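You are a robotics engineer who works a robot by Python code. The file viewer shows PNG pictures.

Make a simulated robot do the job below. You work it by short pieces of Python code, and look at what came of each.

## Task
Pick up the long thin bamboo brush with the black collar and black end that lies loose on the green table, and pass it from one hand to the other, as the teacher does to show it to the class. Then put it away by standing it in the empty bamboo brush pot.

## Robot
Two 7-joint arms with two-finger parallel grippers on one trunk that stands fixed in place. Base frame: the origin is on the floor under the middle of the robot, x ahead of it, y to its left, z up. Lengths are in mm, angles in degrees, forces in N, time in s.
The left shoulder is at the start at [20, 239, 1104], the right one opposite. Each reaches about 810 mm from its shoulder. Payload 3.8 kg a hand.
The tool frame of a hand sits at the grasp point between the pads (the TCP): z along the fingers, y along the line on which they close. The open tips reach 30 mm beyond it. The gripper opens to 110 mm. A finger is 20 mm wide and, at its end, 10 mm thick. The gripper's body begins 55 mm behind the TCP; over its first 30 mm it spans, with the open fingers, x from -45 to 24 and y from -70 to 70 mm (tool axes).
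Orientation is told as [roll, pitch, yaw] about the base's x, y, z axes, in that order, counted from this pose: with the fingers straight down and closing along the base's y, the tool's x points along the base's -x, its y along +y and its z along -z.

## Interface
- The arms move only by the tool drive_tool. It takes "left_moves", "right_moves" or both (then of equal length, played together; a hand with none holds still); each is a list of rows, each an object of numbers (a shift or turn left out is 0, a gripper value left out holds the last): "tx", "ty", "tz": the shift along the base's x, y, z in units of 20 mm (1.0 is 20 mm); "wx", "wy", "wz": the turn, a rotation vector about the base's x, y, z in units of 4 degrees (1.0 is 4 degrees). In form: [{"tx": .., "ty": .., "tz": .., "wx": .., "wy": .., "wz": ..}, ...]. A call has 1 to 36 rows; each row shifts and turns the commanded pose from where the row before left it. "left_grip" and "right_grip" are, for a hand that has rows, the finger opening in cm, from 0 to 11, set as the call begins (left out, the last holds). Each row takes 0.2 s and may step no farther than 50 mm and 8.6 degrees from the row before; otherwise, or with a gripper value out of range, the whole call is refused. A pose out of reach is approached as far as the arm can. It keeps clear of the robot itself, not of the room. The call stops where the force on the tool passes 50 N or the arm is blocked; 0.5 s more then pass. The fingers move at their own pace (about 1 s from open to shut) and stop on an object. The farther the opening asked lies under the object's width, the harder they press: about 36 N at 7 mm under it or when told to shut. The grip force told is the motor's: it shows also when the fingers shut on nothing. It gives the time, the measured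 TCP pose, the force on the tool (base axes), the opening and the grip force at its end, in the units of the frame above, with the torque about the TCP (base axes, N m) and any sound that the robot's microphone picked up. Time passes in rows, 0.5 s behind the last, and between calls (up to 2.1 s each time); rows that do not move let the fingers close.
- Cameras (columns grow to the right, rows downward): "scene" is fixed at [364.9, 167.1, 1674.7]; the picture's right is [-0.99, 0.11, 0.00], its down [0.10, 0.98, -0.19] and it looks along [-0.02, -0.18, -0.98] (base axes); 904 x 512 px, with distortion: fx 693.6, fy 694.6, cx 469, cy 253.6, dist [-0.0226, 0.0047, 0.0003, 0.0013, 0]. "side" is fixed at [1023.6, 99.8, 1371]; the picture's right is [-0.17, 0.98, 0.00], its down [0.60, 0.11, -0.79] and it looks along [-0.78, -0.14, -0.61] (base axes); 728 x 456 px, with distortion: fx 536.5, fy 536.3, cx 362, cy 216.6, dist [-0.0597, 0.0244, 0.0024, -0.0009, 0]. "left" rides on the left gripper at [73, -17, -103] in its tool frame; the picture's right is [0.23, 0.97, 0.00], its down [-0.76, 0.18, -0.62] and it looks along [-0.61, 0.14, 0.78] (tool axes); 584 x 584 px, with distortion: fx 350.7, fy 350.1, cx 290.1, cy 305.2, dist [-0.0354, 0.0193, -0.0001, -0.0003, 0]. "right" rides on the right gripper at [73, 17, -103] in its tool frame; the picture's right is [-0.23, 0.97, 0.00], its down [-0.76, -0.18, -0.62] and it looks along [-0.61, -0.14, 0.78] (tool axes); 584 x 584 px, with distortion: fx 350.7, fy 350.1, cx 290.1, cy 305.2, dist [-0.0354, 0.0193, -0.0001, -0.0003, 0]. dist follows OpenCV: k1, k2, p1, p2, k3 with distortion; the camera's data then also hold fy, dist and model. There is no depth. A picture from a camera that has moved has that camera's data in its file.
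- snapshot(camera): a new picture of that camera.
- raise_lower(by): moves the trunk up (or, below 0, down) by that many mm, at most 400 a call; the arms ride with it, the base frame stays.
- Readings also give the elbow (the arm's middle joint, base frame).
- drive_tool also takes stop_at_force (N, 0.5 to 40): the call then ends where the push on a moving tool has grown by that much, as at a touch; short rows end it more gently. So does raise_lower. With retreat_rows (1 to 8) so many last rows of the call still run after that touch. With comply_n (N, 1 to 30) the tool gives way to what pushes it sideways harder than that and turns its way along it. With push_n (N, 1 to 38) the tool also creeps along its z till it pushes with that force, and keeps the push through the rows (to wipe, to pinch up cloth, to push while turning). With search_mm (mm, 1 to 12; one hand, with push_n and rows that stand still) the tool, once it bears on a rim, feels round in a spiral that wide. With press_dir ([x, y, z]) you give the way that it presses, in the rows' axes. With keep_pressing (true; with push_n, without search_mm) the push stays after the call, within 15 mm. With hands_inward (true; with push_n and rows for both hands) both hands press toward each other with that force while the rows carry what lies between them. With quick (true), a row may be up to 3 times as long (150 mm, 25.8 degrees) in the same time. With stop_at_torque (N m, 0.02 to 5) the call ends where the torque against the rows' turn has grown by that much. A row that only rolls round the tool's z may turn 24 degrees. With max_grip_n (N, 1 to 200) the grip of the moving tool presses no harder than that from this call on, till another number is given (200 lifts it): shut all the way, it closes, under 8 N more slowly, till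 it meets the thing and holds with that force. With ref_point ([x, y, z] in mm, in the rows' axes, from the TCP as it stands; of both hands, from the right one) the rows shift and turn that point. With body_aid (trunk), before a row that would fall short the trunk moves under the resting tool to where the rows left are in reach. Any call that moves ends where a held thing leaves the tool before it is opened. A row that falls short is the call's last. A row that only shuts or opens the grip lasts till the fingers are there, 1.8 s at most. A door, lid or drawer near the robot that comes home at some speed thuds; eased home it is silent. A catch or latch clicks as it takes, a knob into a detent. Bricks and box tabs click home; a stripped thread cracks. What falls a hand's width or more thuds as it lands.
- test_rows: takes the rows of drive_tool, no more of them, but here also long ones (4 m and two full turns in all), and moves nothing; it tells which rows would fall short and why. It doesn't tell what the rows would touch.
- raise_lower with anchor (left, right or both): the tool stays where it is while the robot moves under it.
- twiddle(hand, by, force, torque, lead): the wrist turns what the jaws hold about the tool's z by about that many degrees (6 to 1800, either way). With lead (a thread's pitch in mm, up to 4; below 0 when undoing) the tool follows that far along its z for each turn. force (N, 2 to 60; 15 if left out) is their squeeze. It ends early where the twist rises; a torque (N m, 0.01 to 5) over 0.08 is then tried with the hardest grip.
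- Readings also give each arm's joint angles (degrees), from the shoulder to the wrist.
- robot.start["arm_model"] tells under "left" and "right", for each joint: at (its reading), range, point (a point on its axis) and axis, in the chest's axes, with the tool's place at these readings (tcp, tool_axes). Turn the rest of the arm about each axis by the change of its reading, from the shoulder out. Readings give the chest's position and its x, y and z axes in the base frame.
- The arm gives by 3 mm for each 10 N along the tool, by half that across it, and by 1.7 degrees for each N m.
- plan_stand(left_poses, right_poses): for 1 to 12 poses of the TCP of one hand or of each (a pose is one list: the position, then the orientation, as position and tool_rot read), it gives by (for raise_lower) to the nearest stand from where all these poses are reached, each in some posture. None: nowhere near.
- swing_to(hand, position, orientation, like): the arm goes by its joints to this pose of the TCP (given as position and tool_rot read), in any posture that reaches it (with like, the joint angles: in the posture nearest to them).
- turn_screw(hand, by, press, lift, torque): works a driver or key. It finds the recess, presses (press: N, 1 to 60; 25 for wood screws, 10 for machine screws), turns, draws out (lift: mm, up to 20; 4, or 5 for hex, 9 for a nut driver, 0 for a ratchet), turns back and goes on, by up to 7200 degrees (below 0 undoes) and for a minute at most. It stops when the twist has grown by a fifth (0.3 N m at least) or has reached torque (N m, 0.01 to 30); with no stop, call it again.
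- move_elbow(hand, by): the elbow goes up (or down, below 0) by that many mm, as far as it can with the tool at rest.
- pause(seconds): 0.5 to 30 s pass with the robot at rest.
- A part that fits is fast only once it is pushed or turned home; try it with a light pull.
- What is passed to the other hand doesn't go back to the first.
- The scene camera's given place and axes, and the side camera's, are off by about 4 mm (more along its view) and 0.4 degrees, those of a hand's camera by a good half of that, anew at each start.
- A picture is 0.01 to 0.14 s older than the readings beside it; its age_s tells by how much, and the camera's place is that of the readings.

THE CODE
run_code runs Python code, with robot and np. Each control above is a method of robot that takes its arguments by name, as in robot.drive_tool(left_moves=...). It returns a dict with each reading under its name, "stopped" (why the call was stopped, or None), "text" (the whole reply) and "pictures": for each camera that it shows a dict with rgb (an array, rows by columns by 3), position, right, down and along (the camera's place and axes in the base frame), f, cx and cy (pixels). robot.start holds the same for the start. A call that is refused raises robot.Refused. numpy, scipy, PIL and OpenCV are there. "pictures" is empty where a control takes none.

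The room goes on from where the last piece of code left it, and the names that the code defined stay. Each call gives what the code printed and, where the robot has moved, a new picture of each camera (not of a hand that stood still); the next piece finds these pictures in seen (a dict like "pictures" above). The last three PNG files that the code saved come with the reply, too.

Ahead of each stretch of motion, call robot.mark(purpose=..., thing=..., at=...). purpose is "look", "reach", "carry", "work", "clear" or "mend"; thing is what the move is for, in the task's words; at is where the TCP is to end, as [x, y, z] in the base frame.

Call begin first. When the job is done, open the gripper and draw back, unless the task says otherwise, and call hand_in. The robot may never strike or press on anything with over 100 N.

Request:
begin()

```text
The code runs in /workdir/runs/start0.
time_s: 0.0
left_position: [479.8, 184.5, 1065.2]
left_tool_rot: [-0.1, 0.0, 0.0]
left_ft_force: [1.1, -0.2, 1.2]
left_ft_torque: [0.02, -0.02, -0.01]
left_grip_width: 110.3
left_finger_force: 0.0
left_joint angles: [92.4, 32.8, -66.2, 88.1, -88.6, 115.2, -124.0]
left_elbow: [305.1, 391.8, 1129.0]
right_position: [436.6, -213.2, 1033.3]
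right_tool_rot: [0.0, 0.0, 0.0]
right_ft_force: [-0.4, -0.7, 0.1]
right_ft_torque: [-0.05, 0.01, 0.01]
right_grip_width: 110.0
right_finger_force: 0.1
right_joint angles: [85.7, 42.0, -62.6, 102.7, -87.7, 114.6, -119.6]
right_elbow: [281.0, -436.2, 1097.2]
trunk travel left (down, up): [-201.0, 369.0]
chest position: [-0.3, 0.1, 1104.1]
chest axes: [[1.0, 0.0002, 0.0], [-0.0002, 1.0, 0.0], [0.0, 0.0, 1.0]]
at 0 s; pictures: scene, right, left, side
```

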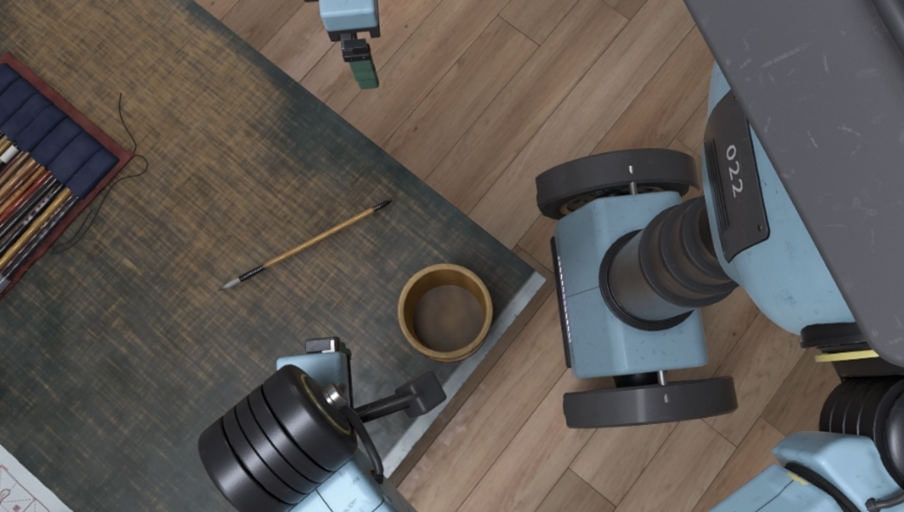

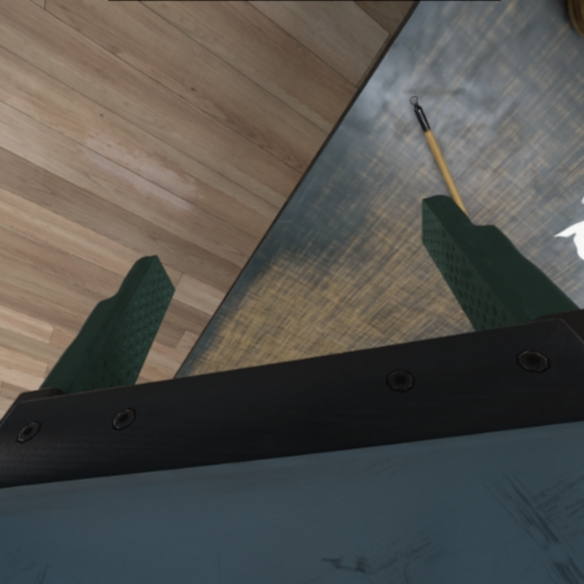

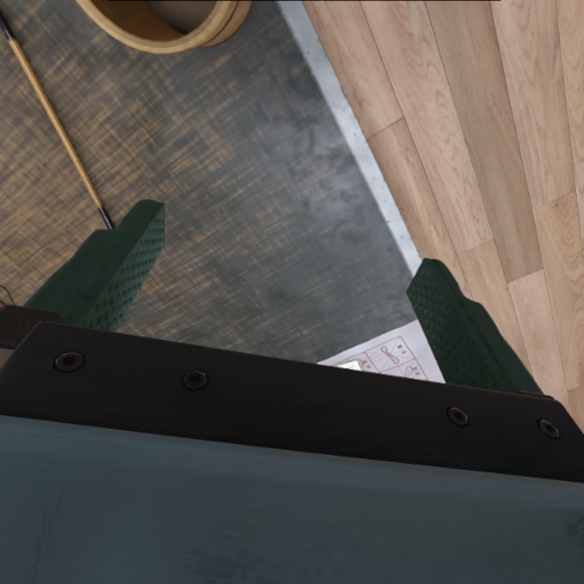

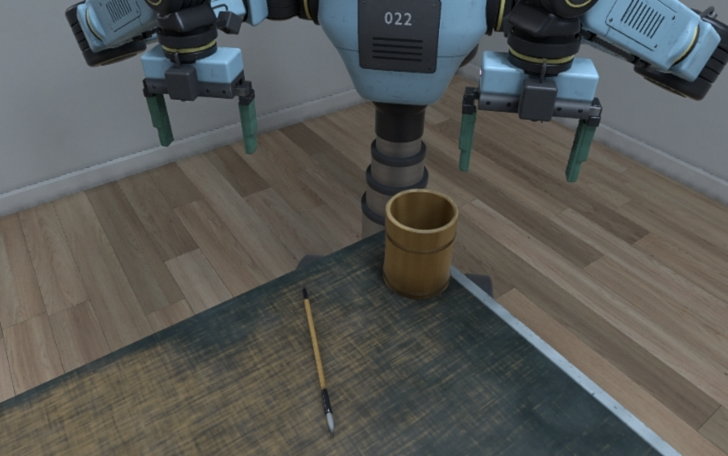

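```python
import cv2, json
from PIL import Image
S=robot.start
print(S.keys())
for k,v in S['pictures'].items():
    print(k,{a:(b if a!='rgb' else b.shape) for a,b in v.items()})
print(S['arm_model'])
def crop(pic,box,name,s=4):
    im=Image.fromarray(pic['rgb']).crop(box)
    im=im.resize((im.width*s,im.height*s),Image.BICUBIC); im.save(name)
crop(S['pictures']['scene'],(200,170,520,380),'a.png',4)
crop(S['pictures']['side'],(270,170,490,450),'b.png',4)
```

```text
dict_keys(['stopped', 'text', 'time_s', 'left_position', 'left_tool_rot', 'left_ft_force', 'left_ft_torque', 'left_grip_width', 'left_finger_force', 'left_joint angles', 'left_elbow', 'right_position', 'right_tool_rot', 'right_ft_force', 'right_ft_torque', 'right_grip_width', 'right_finger_force', 'right_joint angles', 'right_elbow', 'trunk travel left (down, up)', 'chest position', 'chest axes', 'pictures', 'arm_model'])
scene {'position': array([ 364.9,  167.1, 1674.7]), 'right': array([-0.9944,  0.1053,  0.    ]), 'down': array([ 0.1035,  0.9771, -0.1858]), 'along': array([-0.0196, -0.1848, -0.9826]), 'f': 693.6, 'cx': 469.0, 'cy': 253.6, 'fy': 694.6, 'dist': array([-0.0226,  0.0047,  0.0003,  0.0013,  0.    ]), 'model': 'radial', 'age_s': 0.038, 'rgb': (512, 904, 3)}
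right {'position': array([ 363.5, -196.8, 1135.3]), 'right': array([ 2.280e-01,  9.736e-01, -3.000e-04]), 'down': array([ 0.7623, -0.1784,  0.6222]), 'along': array([ 0.6057, -0.1421, -0.7829]), 'f': 350.7, 'cx': 290.1, 'cy': 305.2, 'fy': 350.1, 'dist': array([-0.0354,  0.0193, -0.0001, -0.0003,  0.    ]), 'model': 'radial', 'age_s': 0.027, 'rgb': (584, 584, 3)}
left {'position': array([ 407.7,  167.5, 1168.1]), 'right': array([-2.273e-01,  9.739e-01, -6.000e-04]), 'down': array([0.7619, 0.1782, 0.6227]), 'along': array([ 0.6065,  0.1411, -0.7824]), 'f': 350.7, 'cx': 290.1, 'cy': 305.2, 'fy': 350.1, 'dist': array([-0.0354,  0.0193, -0.0001, -0.0003,  0.    ]), 'model': 'radial', 'age_s': 0.035, 'rgb': (584, 584, 3)}
side {'position': array([1023.6,   99.8, 1371. ]), 'right': array([-0.1729,  0.9849,  0.    ]), 'down': array([ 0.6038,  0.106 , -0.79  ]), 'along': array([-0.7782, -0.1366, -0.613 ]), 'f': 536.5, 'cx': 362.0, 'cy': 216.6, 'fy': 536.3, 'dist': array([-0.0597,  0.0244,  0.0024, -0.0009,  0.    ]), 'model': 'radial', 'age_s': 0.057, 'rgb': (456, 728, 3)}
{'left': {'at': [92.45, 32.81, -66.21, 88.08, -88.62, 115.16, -123.98], 'range': [[-66.0, 170.0], [-23.0, 147.0], [-147.0, 147.0], [2.0, 144.0], [-164.0, 164.0], [-115.0, 115.0], [-172.0, 172.0]], 'point': [[20.0, 169.8, 0.0], [20.0, 238.8, 0.0], [101.2, 291.2, 3.5], [304.9, 390.7, 24.1], [377.4, 336.1, 65.3], [479.8, 184.2, 151.3], [479.8, 184.2, 96.3]], 'axis': [[0.0, -1.0, 0.0], [-0.0427, 0.0, 0.9991], [-0.8397, -0.5418, -0.0359], [0.2575, -0.3391, -0.9048], [-0.506, 0.7504, -0.4252], [0.8292, 0.559, -0.0001], [0.0001, 0.0001, 1.0]], 'slides': [False, False, False, False, False, False, False], 'tcp': [479.8, 184.2, -38.7], 'tool_axes': [[-1.0, -0.0002, 0.0001], [-0.0002, 1.0, -0.0001], [-0.0001, -0.0001, -1.0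]]}, 'right': {'at': [85.68, 42.03, -62.65, 102.73, -87.69, 114.57, -119.56], 'range': [[-66.0, 170.0], [-23.0, 147.0], [-147.0, 147.0], [2.0, 144.0], [-164.0, 164.0], [-115.0, 115.0], [-172.0, 172.0]], 'point': [[20.0, -169.8, 0.0], [20.0, -238.8, 0.0], [91.6, -303.6, -5.4], [277.3, -435.2, -5.8], [345.6, -374.9, 34.9], [436.4, -214.8, 118.9], [436.4, -214.8, 63.9]], 'axis': [[0.0, -1.0, 0.0], [-0.0753, 0.0, -0.9972], [0.7406, -0.6696, -0.0559], [-0.2399, -0.3412, 0.9088], [0.4491, 0.791, 0.4155], [-0.8697, 0.4936, 0.0002], [-0.0003, -0.0002, -1.0]], 'slides': [False, False, False, False, False, False, False], 'tcp': [436.4, -214.8, -71.1], 'tool_axes': [[-1.0, 0.0003, 0.0003], [0.0003, 1.0, -0.0002], [-0.0003, -0.0002, -1.0]]}}
at 0 s; pictures: a.png, b.png
```

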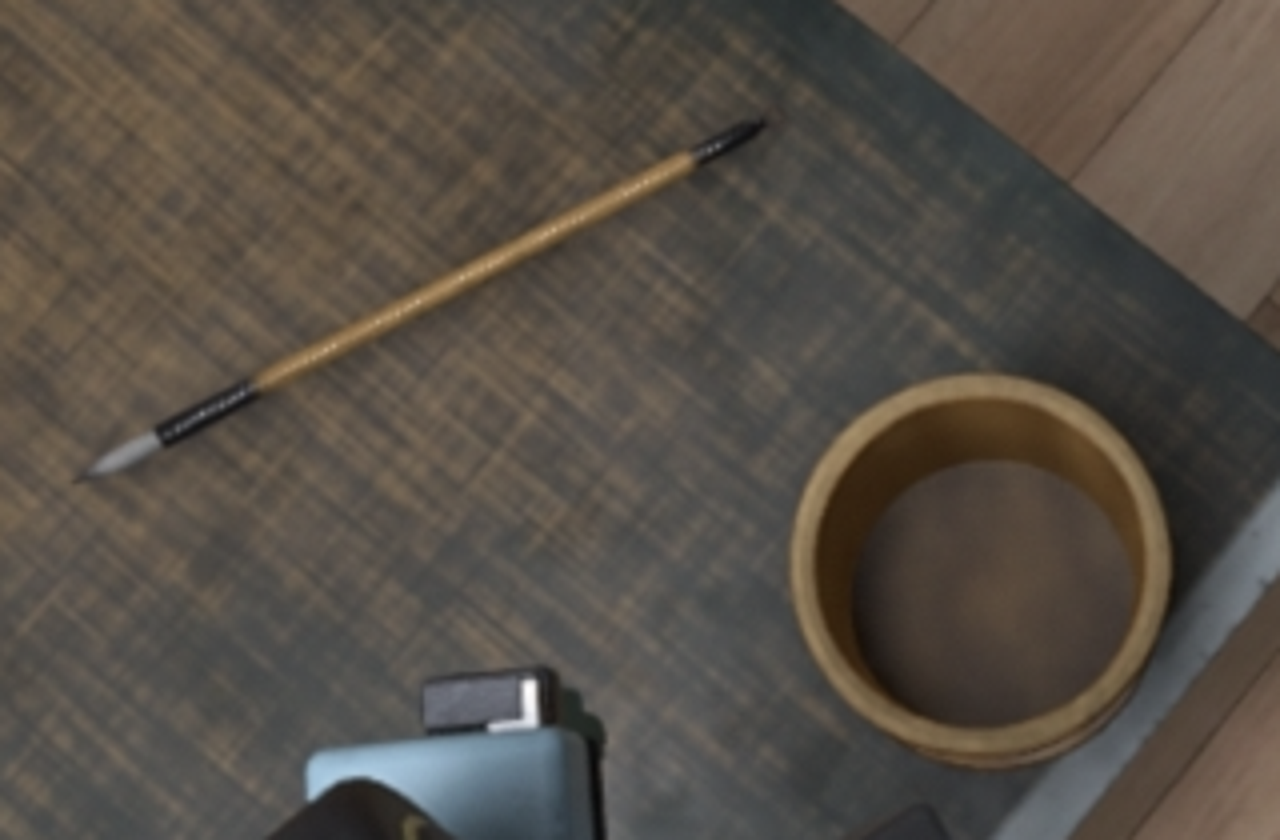

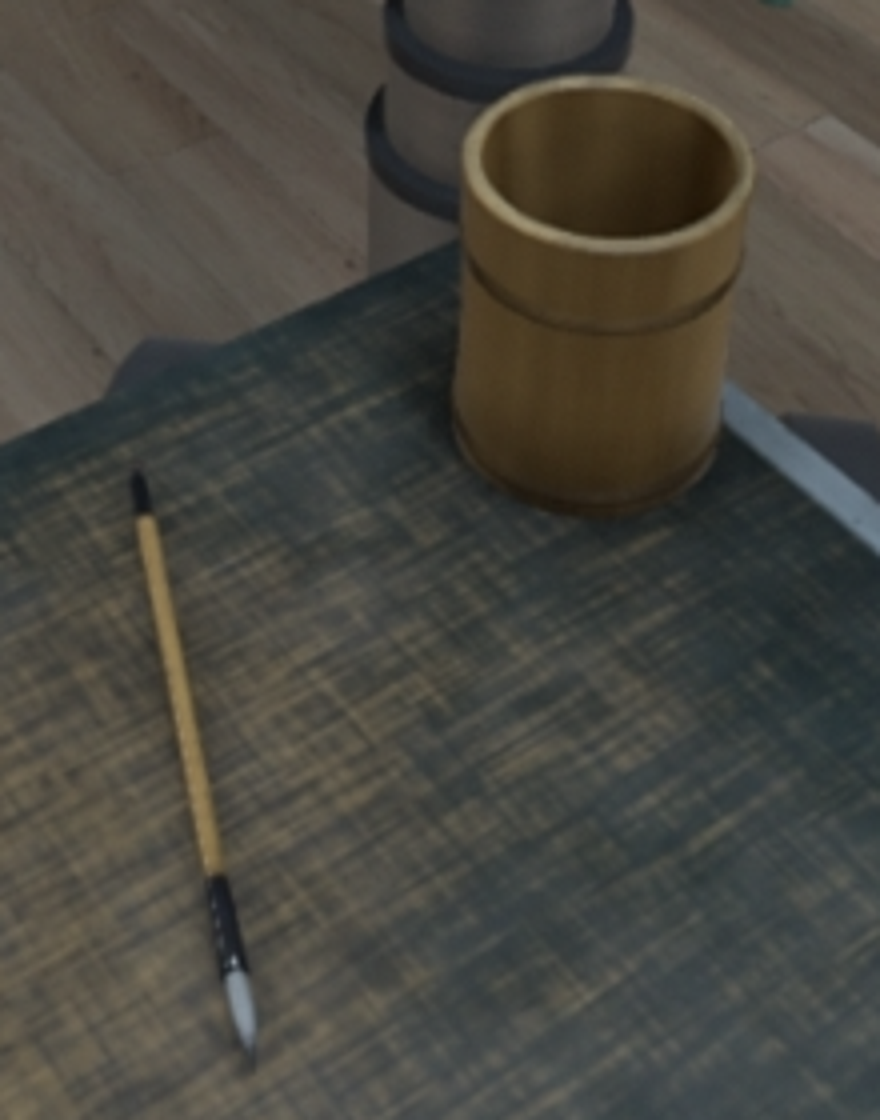

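```python
def K(p): return np.array([[p['f'],0,p['cx']],[0,p['fy'],p['cy']],[0,0,1.]])
def Rm(p): return np.array([p['right'],p['down'],p['along']])
def ray(p,uv):
    n=cv2.undistortPoints(np.array([[uv]],float),K(p),np.array(p['dist'])).ravel()
    d=Rm(p).T@np.array([n[0],n[1],1]); return np.array(p['position'],float),d/np.linalg.norm(d)
def proj(p,X):
    X=np.atleast_2d(np.array(X,float)); c=(X-p['position'])@Rm(p).T
    return cv2.projectPoints(c,np.zeros(3),np.zeros(3),K(p),np.array(p['dist']))[0].reshape(-1,2)
def tri(obs):
    A=np.zeros((3,3));b=np.zeros(3);rs=[]
    for p,uv in obs:
        o,d=ray(p,uv);M=np.eye(3)-np.outer(d,d);A+=M;b+=M@o;rs.append((o,M))
    X=np.linalg.solve(A,b); return X,[round(float(np.linalg.norm(M@(X-o))),1) for o,M in rs]
def onz(p,uv,z):
    o,d=ray(p,uv);return o+d*(z-o[2])/d[2]
np.set_printoptions(precision=2,suppress=True)
P=S['pictures']; sc,sd,L0,R0=P['scene'],P['side'],P['left'],P['right']
a=lambda x,y:(200+(x+.5)/4-.5,170+(y+.5)/4-.5)
b=lambda x,y:(270+(x+.5)/4-.5,170+(y+.5)/4-.5)
for n,u,v in [('tip',a(76,481),b(252,1066)),('hair/collar',a(159,437),b(235,970)),('collar/shaft',a(253,387),b(216,877)),('shaft/cap',a(694,157),b(146,516)),('end',a(764,123),b(138,473))]:
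    print(n,*tri([(sc,u),(sd,v)]))
crop(L0,(0,0,280,260),'a.png',4)
crop(R0,(380,70,500,240),'b.png',6)
```

```text
tip [684.67   6.18 758.76] [2.3, 2.3]
hair/collar [655.31  -5.42 761.85] [2.6, 2.6]
collar/shaft [623.08 -19.03 761.94] [2.6, 2.6]
shaft/cap [469.8  -82.5  761.74] [2.7, 2.7]
end [445.36 -92.45 759.14] [2.6, 2.6]
at 0 s; pictures: a.png, b.png
```

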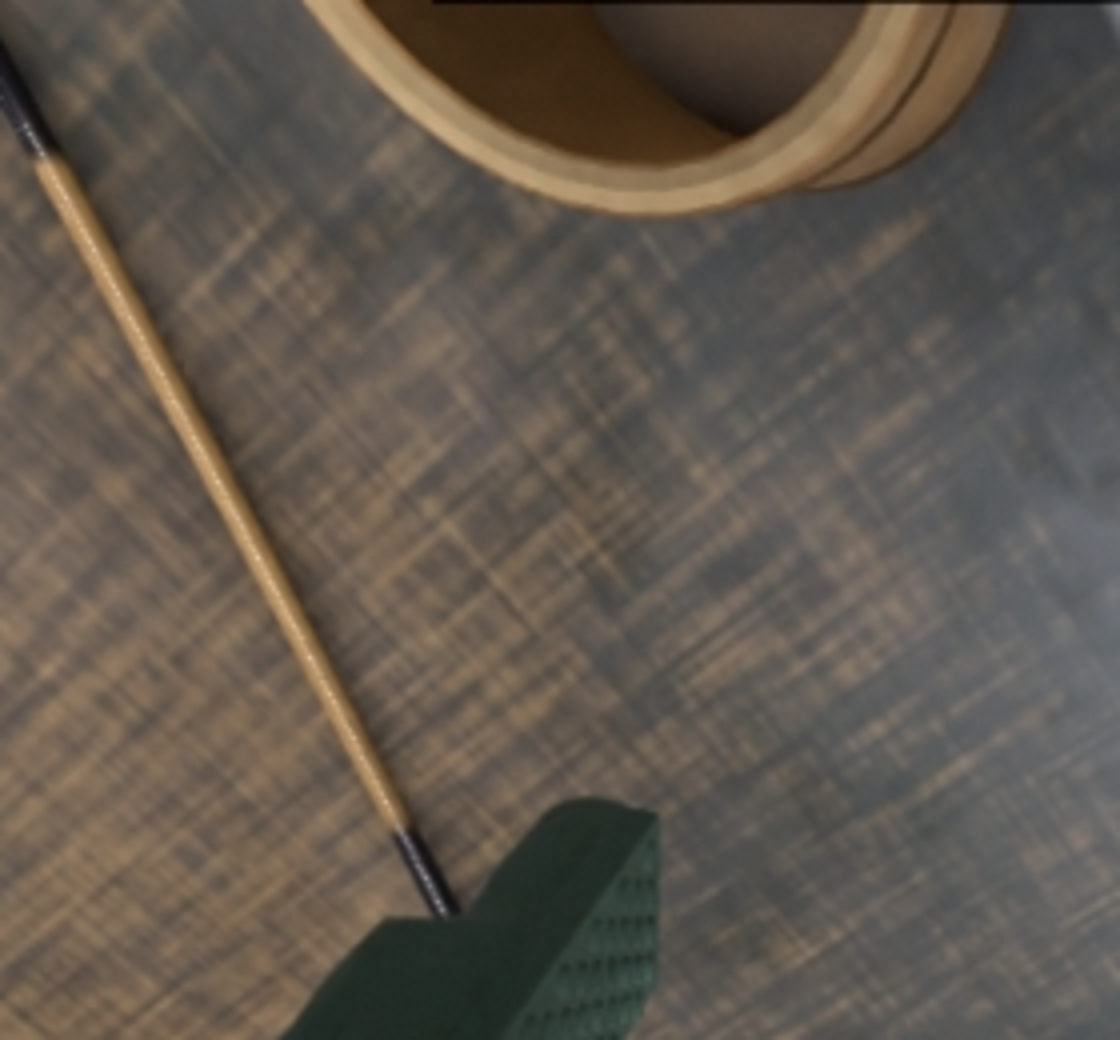

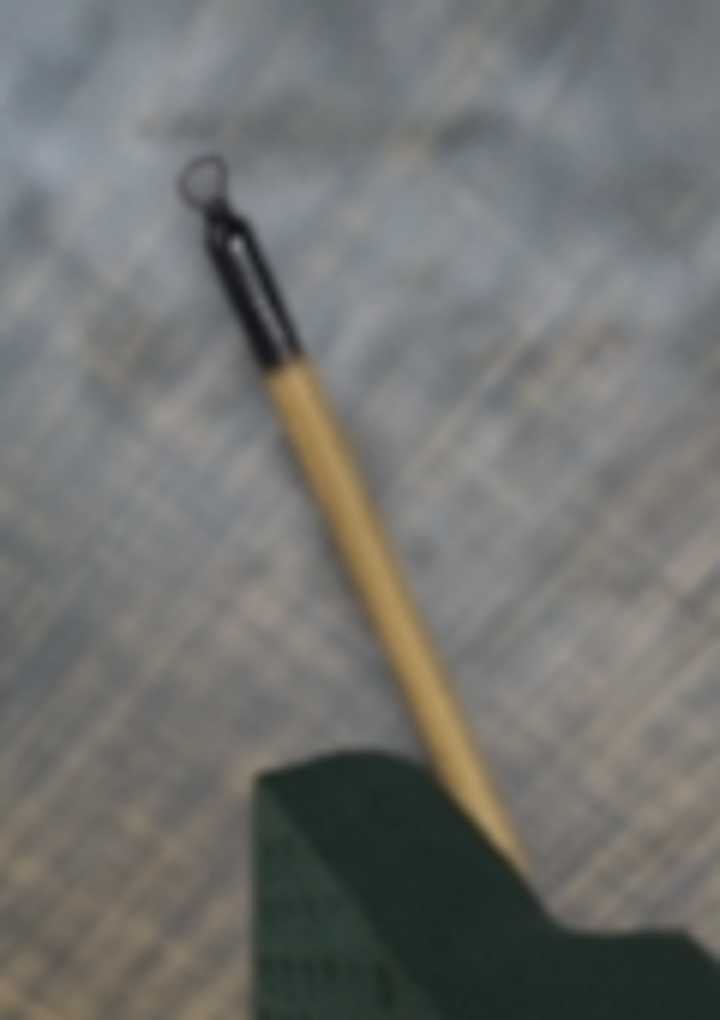

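```python
l=lambda x,y:((x+.5)/4-.5,(y+.5)/4-.5)
r=lambda x,y:(380+(x+.5)/6-.5,70+(y+.5)/6-.5)
print(tri([(sc,a(694,157)),(sd,b(146,516)),(L0,l(47,156)),(R0,r(286,364))]))
print(tri([(L0,l(47,156)),(R0,r(286,364))]))
print(tri([(sc,a(253,387)),(sd,b(216,877)),(L0,l(399,829))]))
from scipy.optimize import least_squares
# pot outer rim
rs=[a(792,565),a(985,374),a(1172,560),a(980,756),a(848,431),a(1115,428),a(846,698)]
rd=[b(462,162),b(600,75),b(755,172),b(615,254),b(500,99),b(715,107),b(510,222),b(715,227)]
def res(q,groups):
    out=[]
    for p,pts in groups:
        for uv in pts:
            X=onz(p,uv,q[2]);out.append(np.hypot(X[0]-q[0],X[1]-q[1])-q[3])
    return out
q=least_squares(res,[390,80,880,55],args=([(sc,rs),(sd,rd)],));print(q.x,q.fun)
rl=[l(305,2),l(400,110),l(500,175),l(650,217),l(780,190),l(870,110),l(921,5)]
q=least_squares(res,[390,80,880,55],args=([(sc,rs),(sd,rd),(L0,rl)],));print(q.x,q.fun)
for uv in [a(817,563),a(985,397),a(1146,560),a(982,729)]: print(onz(sc,uv,q.x[2]))
for z in (750,755,760):
    print(z,onz(sd,b(596,519),z))
# table corner & features
print('shaft dia', np.linalg.norm(onz(R0,r(322,500),762)-onz(R0,r(364,481),762)))
```

```text
(array([470.41, -82.84, 762.07]), [3.2, 2.3, 2.1, 1.3])
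(array([470.95, -83.4 , 761.64]), [1.6, 1.6])
(array([623.78, -19.01, 763.88]), [3.2, 2.3, 1.2])
[383.23  79.32 892.38  53.93] [-0.6  -2.41  0.3   2.64 -2.27 -1.51  1.21  2.44  0.76 -1.93  1.36  1.8
 -0.4   1.01 -2.38]
[384.34  79.09 893.29  54.05] [-1.92 -2.76  1.28  2.68 -3.44 -0.98  0.41  1.98  0.39 -1.88  1.27  1.29
 -0.52  0.71 -2.32  1.08  1.42  0.67  0.53  0.77  0.23 -0.91]
[429.35  77.2  893.29]
[377.44  34.98 893.29]
[336.86  86.12 893.29]
[387.61 128.28 893.29]
750 [429.51  86.21 750.  ]
755 [434.29  86.32 755.  ]
760 [439.08  86.43 760.  ]
shaft dia 7.096086203378605
at 0 s; pictures: none, as the robot has not moved
```

```python
from scipy.spatial.transform import Rotation as Ro, Slerp
B0=np.diag([-1.,1,-1])
def Rt(rpy): return Ro.from_euler('xyz',rpy,degrees=True).as_matrix()@B0
def rpy(R): return Ro.from_matrix(R@B0).as_euler('xyz',degrees=True)
AM=S['arm_model']; chest=np.array(S['chest position'])
def fk(h,q,full=False):
    m=AM[h];R=np.eye(3);t=np.zeros(3);pts=[]
    for i in range(7):
        p=np.array(m['point'][i]);ax=np.array(m['axis'][i]);ax=ax/np.linalg.norm(ax)
        pts.append(R@p+t+chest)
        Ri=Ro.from_rotvec(ax*np.radians(q[i]-m['at'][i])).as_matrix()
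        t=t+R@(p-Ri@p);R=R@Ri
    X=R@np.array(m['tcp'])+t+chest;RR=R@np.array(m['tool_axes']).T
    return (X,RR,np.array(pts)) if full else (X,RR)
def ik(h,X,R,q0):
    rg=np.array(AM[h]['range'])
    def f(q):
        x,r_=fk(h,q);return np.r_[x-X,np.degrees(Ro.from_matrix(r_@R.T).as_rotvec())*5,(q-q0)*0.1]
    s=least_squares(f,np.clip(q0,rg[:,0]+.01,rg[:,1]-.01),bounds=(rg[:,0],rg[:,1]));return s.x,np.linalg.norm(s.fun[:6])
def lin(p0,R0_,p1,R1,n):
    sl=Slerp([0,1],Ro.from_matrix([R0_,R1]));return [(np.array(p0)+(np.array(p1)-p0)*t,sl(t).as_matrix()) for t in np.linspace(0,1,n+1)[1:]]
def rows(p0,R0_,poses):
    out=[];p,R=np.array(p0,float),R0_
    for p1,R1 in poses:
        d=(p1-p)/20;w=np.degrees(Ro.from_matrix(R1@R.T).as_rotvec())/4
        out.append(dict(zip(['tx','ty','tz','wx','wy','wz'],map(float,np.r_[d,w]))));p,R=p1,R1
    return out
E=np.array([445.9,-93.0,762]);dB=np.array([np.cos(np.radians(22.55)),np.sin(np.radians(22.55)),0])
G=E+dB*85;G[2]=789;print(G)
def sim(h,wps):
    q=np.array(S[h+'_joint angles']);p,R=np.array(S[h+'_position']),Rt(S[h+'_tool_rot']);allp=[];p0,R00=p,R
    for p1,o in wps:
        seg=lin(p,R,p1,Rt(o),8);allp+=seg
        for X,RR in seg: q,e=ik(h,X,RR,q)
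        print(h,np.array(p1),o,q.round(0),round(e,1),'elbow',fk(h,q,True)[2][3].round(0));p,R=np.array(p1,float),Rt(o)
    print(robot.test_rows(**{h+'_moves':rows(p0,R00,allp)})['text'])
sim('right',[(G,[0,0,22.5]),([480,-20,1010],[0,-90,35])])
sim('right',[(G,[0,0,22.5]),([480,-20,1010],[0,-90,60])])
sim('right',[(G,[0,0,-157.5]),([480,-20,1010],[0,90,-120])])
sim('left',[([480,90,1140],[0,65,105]),([500,0,1105],[0,65,105]),([384,79,1105],[0,65,105]),([384,79,945],[0,65,105])])
```

```text
[524.4 -60.4 789. ]
right [524.4 -60.4 789. ] [0, 0, 22.5] [  70.   13.  -80.   67. -110.   88. -149.] 0.1 elbow [ 324. -281. 1001.]
right [ 480  -20 1010] [0, -90, 35] [  21.   10.  -28.  125. -164.   47. -172.] 7.1 elbow [ 158. -283.  815.]
right hand would fall short: row 15, 16 (row 15: joint 5 at its end (1 is at the shoulder); short by 19.0 mm and 8.0 degrees; another posture of the arm reaches the last pose; with body_aid the robot looks for a place from which the rows are in reach)
right [524.4 -60.4 789. ] [0, 0, 22.5] [  70.   13.  -80.   67. -110.   88. -149.] 0.1 elbow [ 324. -281. 1001.]
right [ 480  -20 1010] [0, -90, 60] [  53.   43.  -63.  116. -134.   12. -160.] 0.1 elbow [ 232. -437.  962.]
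every row is in reach
right [524.4 -60.4 789. ] [0, 0, -157.5] [  64.   11.  -68.   67. -120.   94.   28.] 0.0 elbow [ 314. -273.  973.]
right [ 480  -20 1010] [0, 90, -120] [  46.   39.  -54.  116. -122.   18.    4.] 0.2 elbow [ 223. -424.  934.]
every row is in reach
left [ 480   90 1140] [0, 65, 105] [ 77.  44. -51. 103. -72.  59. -20.] 0.1 elbow [ 264.  448. 1067.]
left [ 500    0 1105] [0, 65, 105] [ 78.  32. -58.  99. -82.  53. -15.] 0.0 elbow [ 303.  389. 1058.]
left [ 384   79 1105] [0, 65, 105] [ 72.  55. -52. 127. -78.  50.  -6.] 0.0 elbow [ 221.  488. 1058.]
left [384  79 945] [0, 65, 105] [ 52.  58. -61. 127. -90.  35. -21.] 0.0 elbow [181. 497. 994.]
every row is in reach
at 0 s; pictures: scene, side
```

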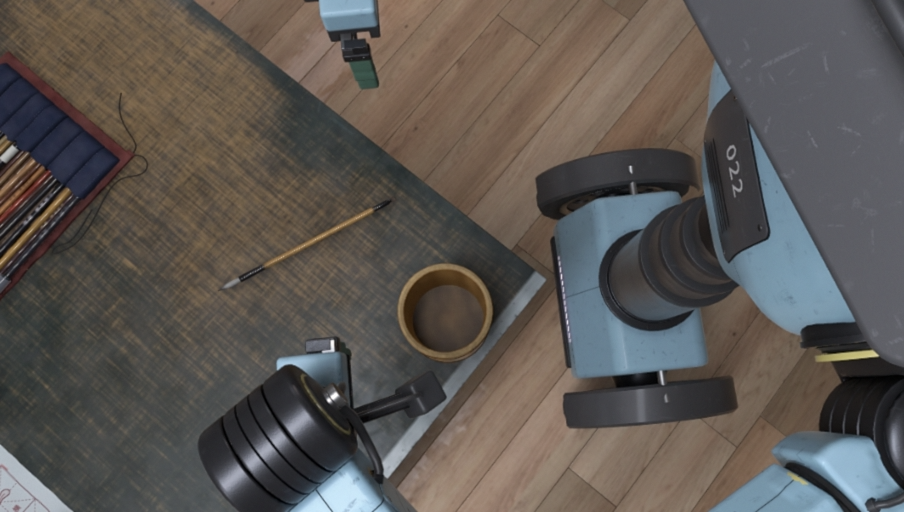

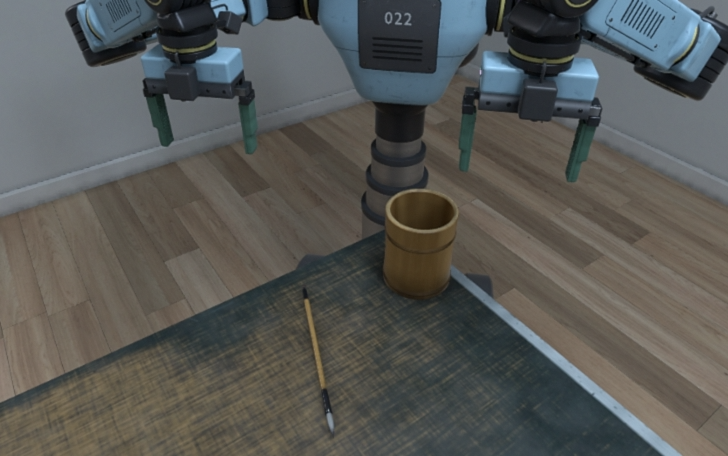

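```python
for o,p in [([0,-90,80],[480,-40,1010]),([0,-90,75],[490,-50,1020]),([0,-90,90],[480,-40,1020])]:
    sim('right',[(G,[0,0,22.5]),(G+[0,0,60],[0,0,22.5]),(p,o)])
sim('left',[([470,90,1140],[0,70,100]),([490,-15,1105],[0,70,100]),([384,79,1105],[0,70,100]),([384,79,945],[0,70,100])])
crop(L0,(380,230,584,420),'a.png',5)
crop(sd,(440,20,620,200),'b.png',5)
```

```text
right [524.4 -60.4 789. ] [0, 0, 22.5] [  70.   13.  -80.   67. -110.   88. -149.] 0.1 elbow [ 324. -281. 1001.]
right [524.4 -60.4 849. ] [0, 0, 22.5] [  75.   14.  -77.   71. -107.   94. -148.] 0.0 elbow [ 330. -288. 1028.]
right [ 480  -40 1010] [0, -90, 80] [ 107.   38. -131.  102. -122.  -39. -147.] 0.0 elbow [ 280. -422. 1164.]
right hand would fall short: row 22, 23, 24 (row 22: joint 7 at its end (1 is at the shoulder); short by 20.0 mm and 13.0 degrees; another posture of the arm reaches the last pose; with body_aid the robot looks for a place from which the rows are in reach)
right [524.4 -60.4 789. ] [0, 0, 22.5] [  70.   13.  -80.   67. -110.   88. -149.] 0.1 elbow [ 324. -281. 1001.]
right [524.4 -60.4 849. ] [0, 0, 22.5] [  75.   14.  -77.   71. -107.   94. -148.] 0.0 elbow [ 330. -288. 1028.]
right [ 490  -50 1020] [0, -90, 75] [ 105.   42. -126.  104. -121.  -33. -148.] 0.0 elbow [ 269. -439. 1154.]
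right hand would fall short: row 22, 23, 24 (row 22: joint 7 at its end (1 is at the shoulder); short by 15.0 mm and 8.0 degrees; another posture of the arm reaches the last pose; with body_aid the robot looks for a place from which the rows are in reach)
right [524.4 -60.4 789. ] [0, 0, 22.5] [  70.   13.  -80.   67. -110.   88. -149.] 0.1 elbow [ 324. -281. 1001.]
right [524.4 -60.4 849. ] [0, 0, 22.5] [  75.   14.  -77.   71. -107.   94. -148.] 0.0 elbow [ 330. -288. 1028.]
right [ 480  -40 1020] [0, -90, 90] [ 111.   32. -137.   94. -129.  -53. -136.] 0.1 elbow [ 292. -395. 1184.]
right hand would fall short: row 21, 22, 23, 24 (row 21: joint 7 at its end (1 is at the shoulder); short by 23.0 mm and 14.0 degrees; another posture of the arm reaches the last pose; with body_aid the robot looks for a place from which the rows are in reach)
left [ 470   90 1140] [0, 70, 100] [ 74.  45. -50. 103. -64.  57. -28.] 0.1 elbow [ 259.  452. 1057.]
left [ 490  -15 1105] [0, 70, 100] [ 76.  31. -58.  98. -76.  49. -23.] 0.0 elbow [ 303.  385. 1048.]
left [ 384   79 1105] [0, 70, 100] [ 69.  55. -51. 125. -70.  46. -18.] 0.0 elbow [ 215.  491. 1048.]
left [384  79 945] [0, 70, 100] [ 47.  57. -58. 123. -75.  34. -39.] 0.0 elbow [176. 494. 982.]
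every row is in reach
at 0 s; pictures: scene, side, a.png, b.png
```

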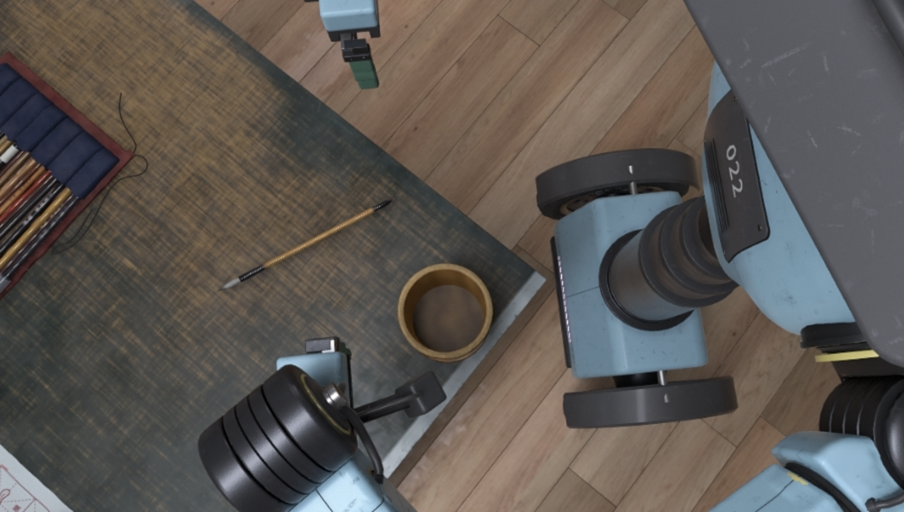

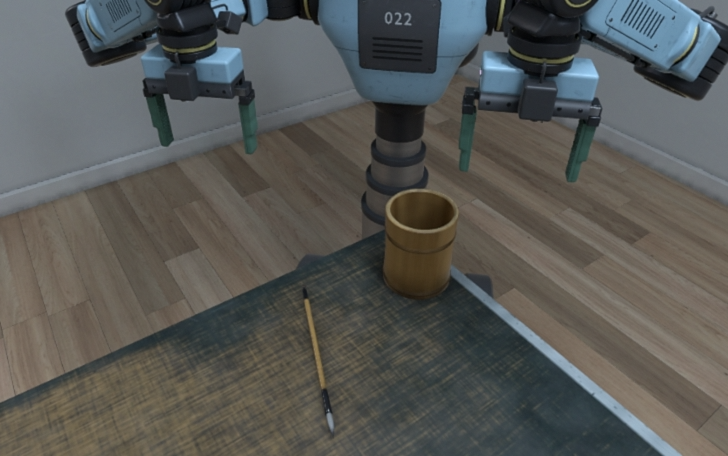

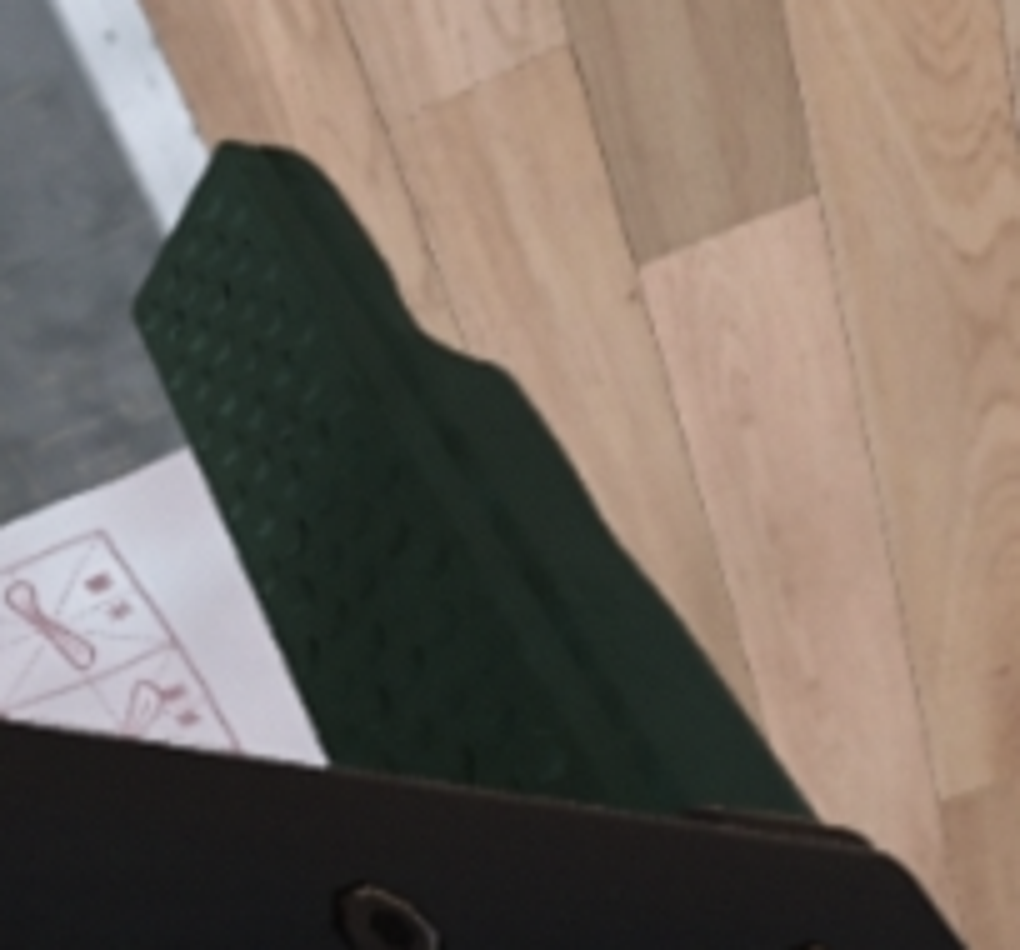

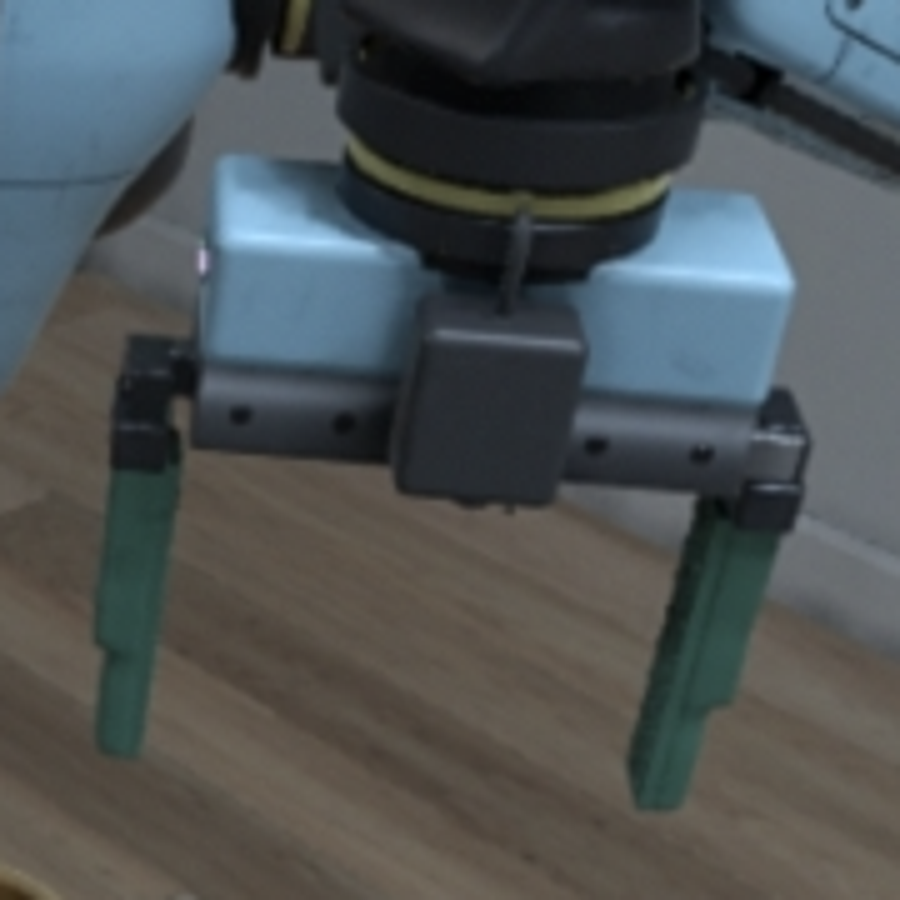

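```python
for o,p in [([0,-60,40],[500,-40,1000]),([0,-60,50],[500,-40,1000]),([0,-65,50],[500,-20,1000]),([0,-70,55],[500,-20,1000]),([0,-50,45],[500,-20,1000]),([0,-60,45],[500,0,1000]),([15,-60,30],[500,0,1000]),([25,-60,22],[500,-20,1000]),([35,-65,22],[490,-20,1000])]:
    sim('right',[(G,[0,0,22.5]),(p,o)]); print('   d',-Rt(o)[:,0],'z',Rt(o)[:,2])
```

```text
right [524.4 -60.4 789. ] [0, 0, 22.5] [  70.   13.  -80.   67. -110.   88. -149.] 0.1 elbow [ 324. -281. 1001.]
right [ 500  -40 1000] [0, -60, 40] [  68.   38.  -65.  119. -137.   58. -139.] 0.0 elbow [ 275. -416. 1013.]
every row is in reach
   d [0.38 0.32 0.87] z [ 0.66  0.56 -0.5 ]
right [524.4 -60.4 789. ] [0, 0, 22.5] [  70.   13.  -80.   67. -110.   88. -149.] 0.1 elbow [ 324. -281. 1001.]
right [ 500  -40 1000] [0, -60, 50] [  67.   40.  -63.  115. -124.   51. -156.] 0.0 elbow [ 268. -424. 1011.]
every row is in reach
   d [0.32 0.38 0.87] z [ 0.56  0.66 -0.5 ]
right [524.4 -60.4 789. ] [0, 0, 22.5] [  70.   13.  -80.   67. -110.   88. -149.] 0.1 elbow [ 324. -281. 1001.]
right [ 500  -20 1000] [0, -65, 50] [  65.   38.  -64.  116. -131.   47. -152.] 0.0 elbow [ 271. -414.  999.]
every row is in reach
   d [0.27 0.32 0.91] z [ 0.58  0.69 -0.42]
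right [524.4 -60.4 789. ] [0, 0, 22.5] [  70.   13.  -80.   67. -110.   88. -149.] 0.1 elbow [ 324. -281. 1001.]
right [ 500  -20 1000] [0, -70, 55] [  62.   39.  -63.  114. -126.   38. -160.] 0.0 elbow [ 261. -422.  991.]
every row is in reach
   d [0.2  0.28 0.94] z [ 0.54  0.77 -0.34]
right [524.4 -60.4 789. ] [0, 0, 22.5] [  70.   13.  -80.   67. -110.   88. -149.] 0.1 elbow [ 324. -281. 1001.]
right [ 500  -20 1000] [0, -50, 45] [  73.   33.  -66.  112. -124.   65. -148.] 0.0 elbow [ 297. -390. 1031.]
every row is in reach
   d [0.45 0.45 0.77] z [ 0.54  0.54 -0.64]
right [524.4 -60.4 789. ] [0, 0, 22.5] [  70.   13.  -80.   67. -110.   88. -149.] 0.1 elbow [ 324. -281. 1001.]
right [ 500    0 1000] [0, -60, 45] [  68.   32.  -66.  115. -135.   57. -143.] 0.0 elbow [ 291. -388. 1010.]
every row is in reach
   d [0.35 0.35 0.87] z [ 0.61  0.61 -0.5 ]
right [524.4 -60.4 789. ] [0, 0, 22.5] [  70.   13.  -80.   67. -110.   88. -149.] 0.1 elbow [ 324. -281. 1001.]
right [ 500    0 1000] [15, -60, 30] [  66.   32.  -64.  115. -134.   55. -139.] 0.0 elbow [ 287. -388.  999.]
every row is in reach
   d [0.43 0.25 0.87] z [ 0.6   0.64 -0.48]
right [524.4 -60.4 789. ] [0, 0, 22.5] [  70.   13.  -80.   67. -110.   88. -149.] 0.1 elbow [ 324. -281. 1001.]
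right [ 500  -20 1000] [25, -60, 22] [  63.   36.  -61.  115. -129.   51. -141.] 0.0 elbow [ 272. -408.  992.]
every row is in reach
   d [0.46 0.19 0.87] z [ 0.57  0.69 -0.45]
right [524.4 -60.4 789. ] [0, 0, 22.5] [  70.   13.  -80.   67. -110.   88. -149.] 0.1 elbow [ 324. -281. 1001.]
right [ 490  -20 1000] [35, -65, 22] [  58.   39.  -58.  114. -117.   40. -157.] 0.0 elbow [ 256. -421.  978.]
every row is in reach
   d [0.39 0.16 0.91] z [ 0.47  0.81 -0.35]
at 0 s; pictures: scene, side
```

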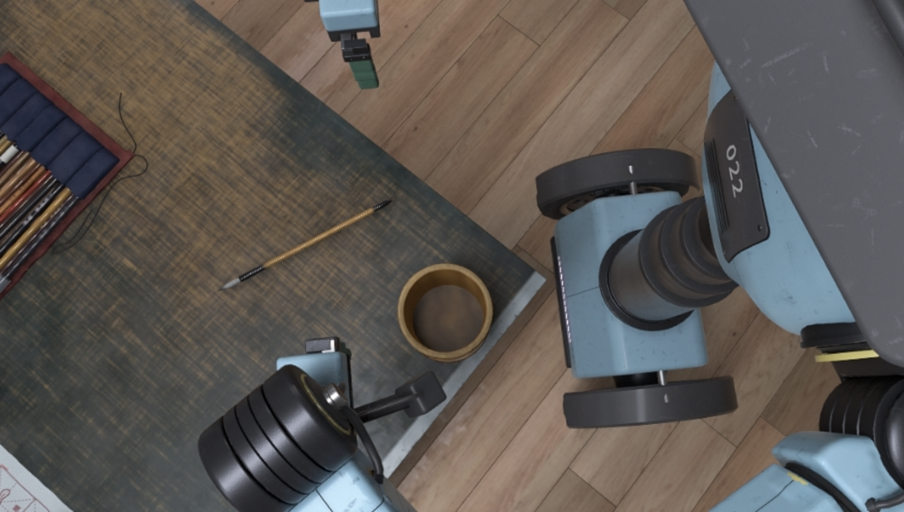

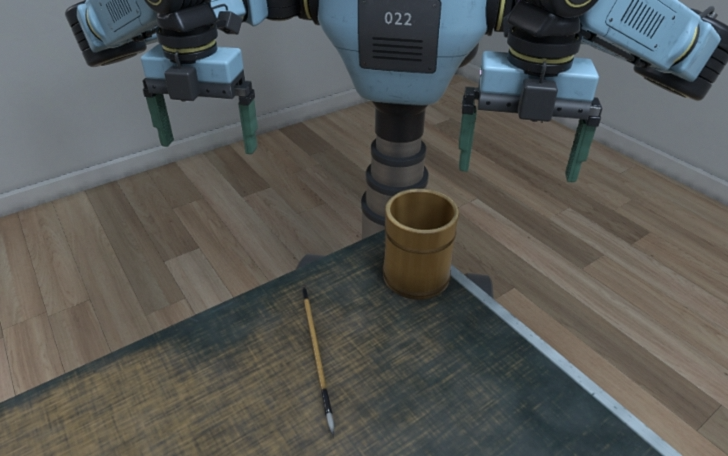

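```python
def ease(t): return t*t*(3-2*t)
def bez(cp,t):
    cp=[np.array(c,float) for c in cp]
    while len(cp)>1: cp=[cp[i]*(1-t)+cp[i+1]*t for i in range(len(cp)-1)]
    return cp[0]
def path(cp,Ra,Rb,n,r0=0.,r1=1.,p0=0.,p1=1.):
    sl=Slerp([0,1],Ro.from_matrix([Ra,Rb]));out=[]
    for t in np.linspace(0,1,n+1)[1:]:
        out.append((bez(cp,ease(np.clip((t-p0)/(p1-p0),0,1))),sl(ease(np.clip((t-r0)/(r1-r0),0,1))).as_matrix()))
    return out
def mx(rw): return max(20*np.linalg.norm([r['tx'],r['ty'],r['tz']]) for r in rw),max(4*np.linalg.norm([r['wx'],r['wy'],r['wz']]) for r in rw)
def cur(st,h): return np.array(st[h+'_position'],float),Rt(st[h+'_tool_rot'])
p,R=cur(S,'right');pre=np.array([G[0],G[1],820.])
rw=rows(p,R,path([p,[G[0]-10,G[1]-18,960],pre+[0,0,60],pre],R,Rt([0,0,22.55]),12,0,0.8));print(mx(rw))
robot.mark(purpose='reach',thing='bamboo brush',at=[float(G[0]),float(G[1]),789.])
st=robot.drive_tool(right_moves=rw,right_grip=3.5);print(st['text'])
```

```text
(np.float64(39.749538642135775), np.float64(3.4969301576967604))
time_s: 2.9
left_position: [479.7, 184.4, 1065.3]
left_tool_rot: [-0.1, 0.0, 0.0]
left_ft_force: [0.7, -1.0, -0.4]
left_ft_torque: [0.01, 0.0, 0.01]
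left_grip_width: 110.3
left_finger_force: 0.1
left_joint angles: [92.9, 32.8, -66.5, 87.9, -88.3, 115.1, -124.0]
left_elbow: [305.1, 391.8, 1129.0]
right_position: [522.7, -60.9, 819.9]
right_tool_rot: [-0.3, 0.0, 22.3]
right_ft_force: [-0.2, -0.5, 0.5]
right_ft_torque: [-0.02, 0.01, -0.02]
right_grip_width: 34.7
right_finger_force: 0.1
right_joint angles: [80.1, 14.3, -90.9, 70.0, -98.0, 83.8, -146.1]
right_elbow: [334.0, -289.7, 1047.6]
right joints allow a turn about the tool's z of: [340.0, -20.0]
trunk travel left (down, up): [-201.0, 369.0]
chest position: [-0.6, 0.5, 1101.6]
chest axes: [[1.0, 0.0, 0.0], [0.0, 1.0, 0.0], [0.0, 0.0, 1.0]]
at 3 s; pictures: scene, right, side
```

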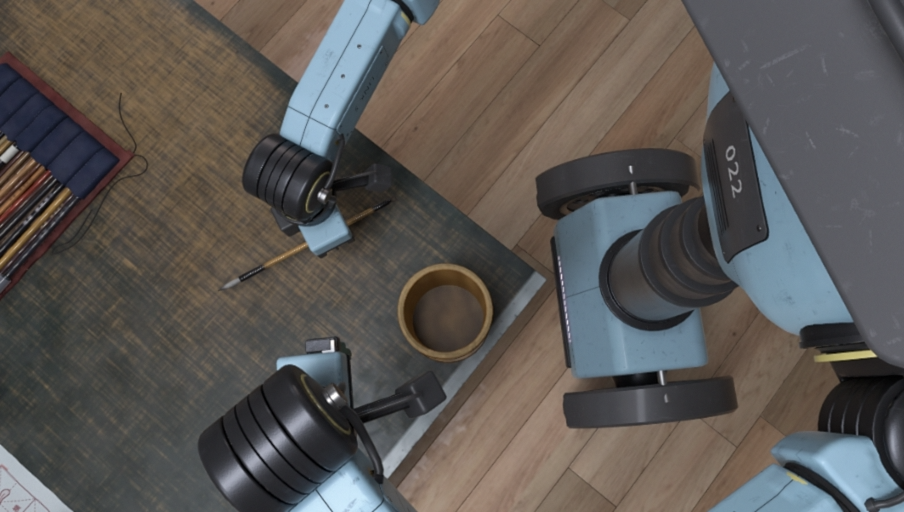

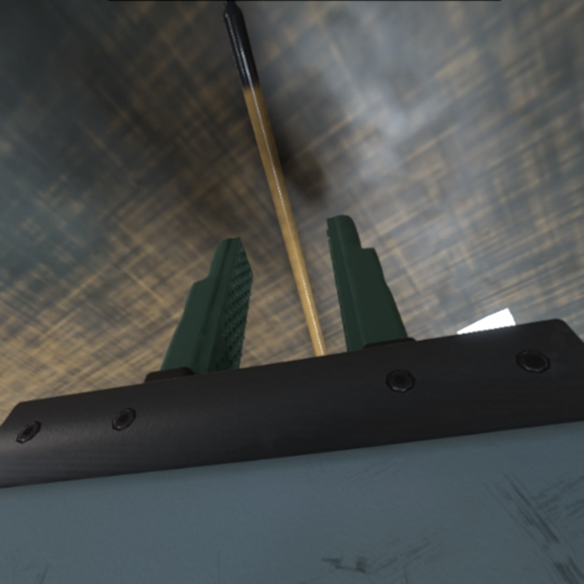

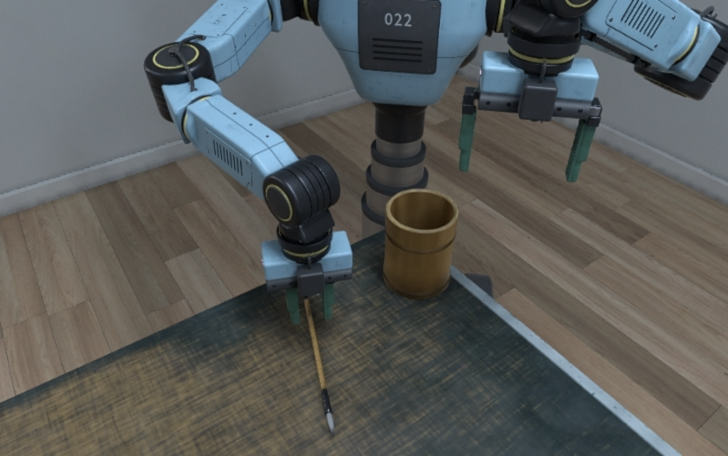

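```python
R1=seen['right'];print(R1['position'])
p,R=cur(st,'right')
im=R1['rgb'].astype(float)
crop(R1,(200,0,380,370),'a.png',3)
crop(R1,(200,190,380,300),'b.png',7)
print(tri([(R0,r(286,364)),(R1,(251,87))]))
print(tri([(R0,r(286,364)),(R1,(251,87)),(L0,l(47,156))]))
w=st['right_grip_width']/2
for t in [(10,w,30),(-10,w,30),(10,-w,30),(-10,-w,30),(0,0,58)]: print(t,proj(R1,p+R@np.array(t)))
for uv in [(251,87),(281,205),(320,354)]:
    X=onz(R1,uv,762);print(X,R.T@(X-p))
```

```text
[449.8 -73.  922.3]
(array([468.39, -85.22, 767.13]), [0.7, 0.7])
(array([470.53, -84.36, 761.65]), [1.7, 1.8, 2.1])
(10, 17.35, 30) [[327.71 218.13]]
(-10, 17.35, 30) [[335.11 259.72]]
(10, -17.35, 30) [[245.45 235.72]]
(-10, -17.35, 30) [[258.83 274.74]]
(0, 0, 58) [[291.1  219.93]]
[469.7  -85.91 762.  ] [58.52 -2.73 57.92]
[516.  -67.2 762. ] [ 8.59 -2.98 57.92]
[612.9  -27.12 762.  ] [-96.27  -2.67  57.91]
at 3 s; pictures: a.png, b.png
```

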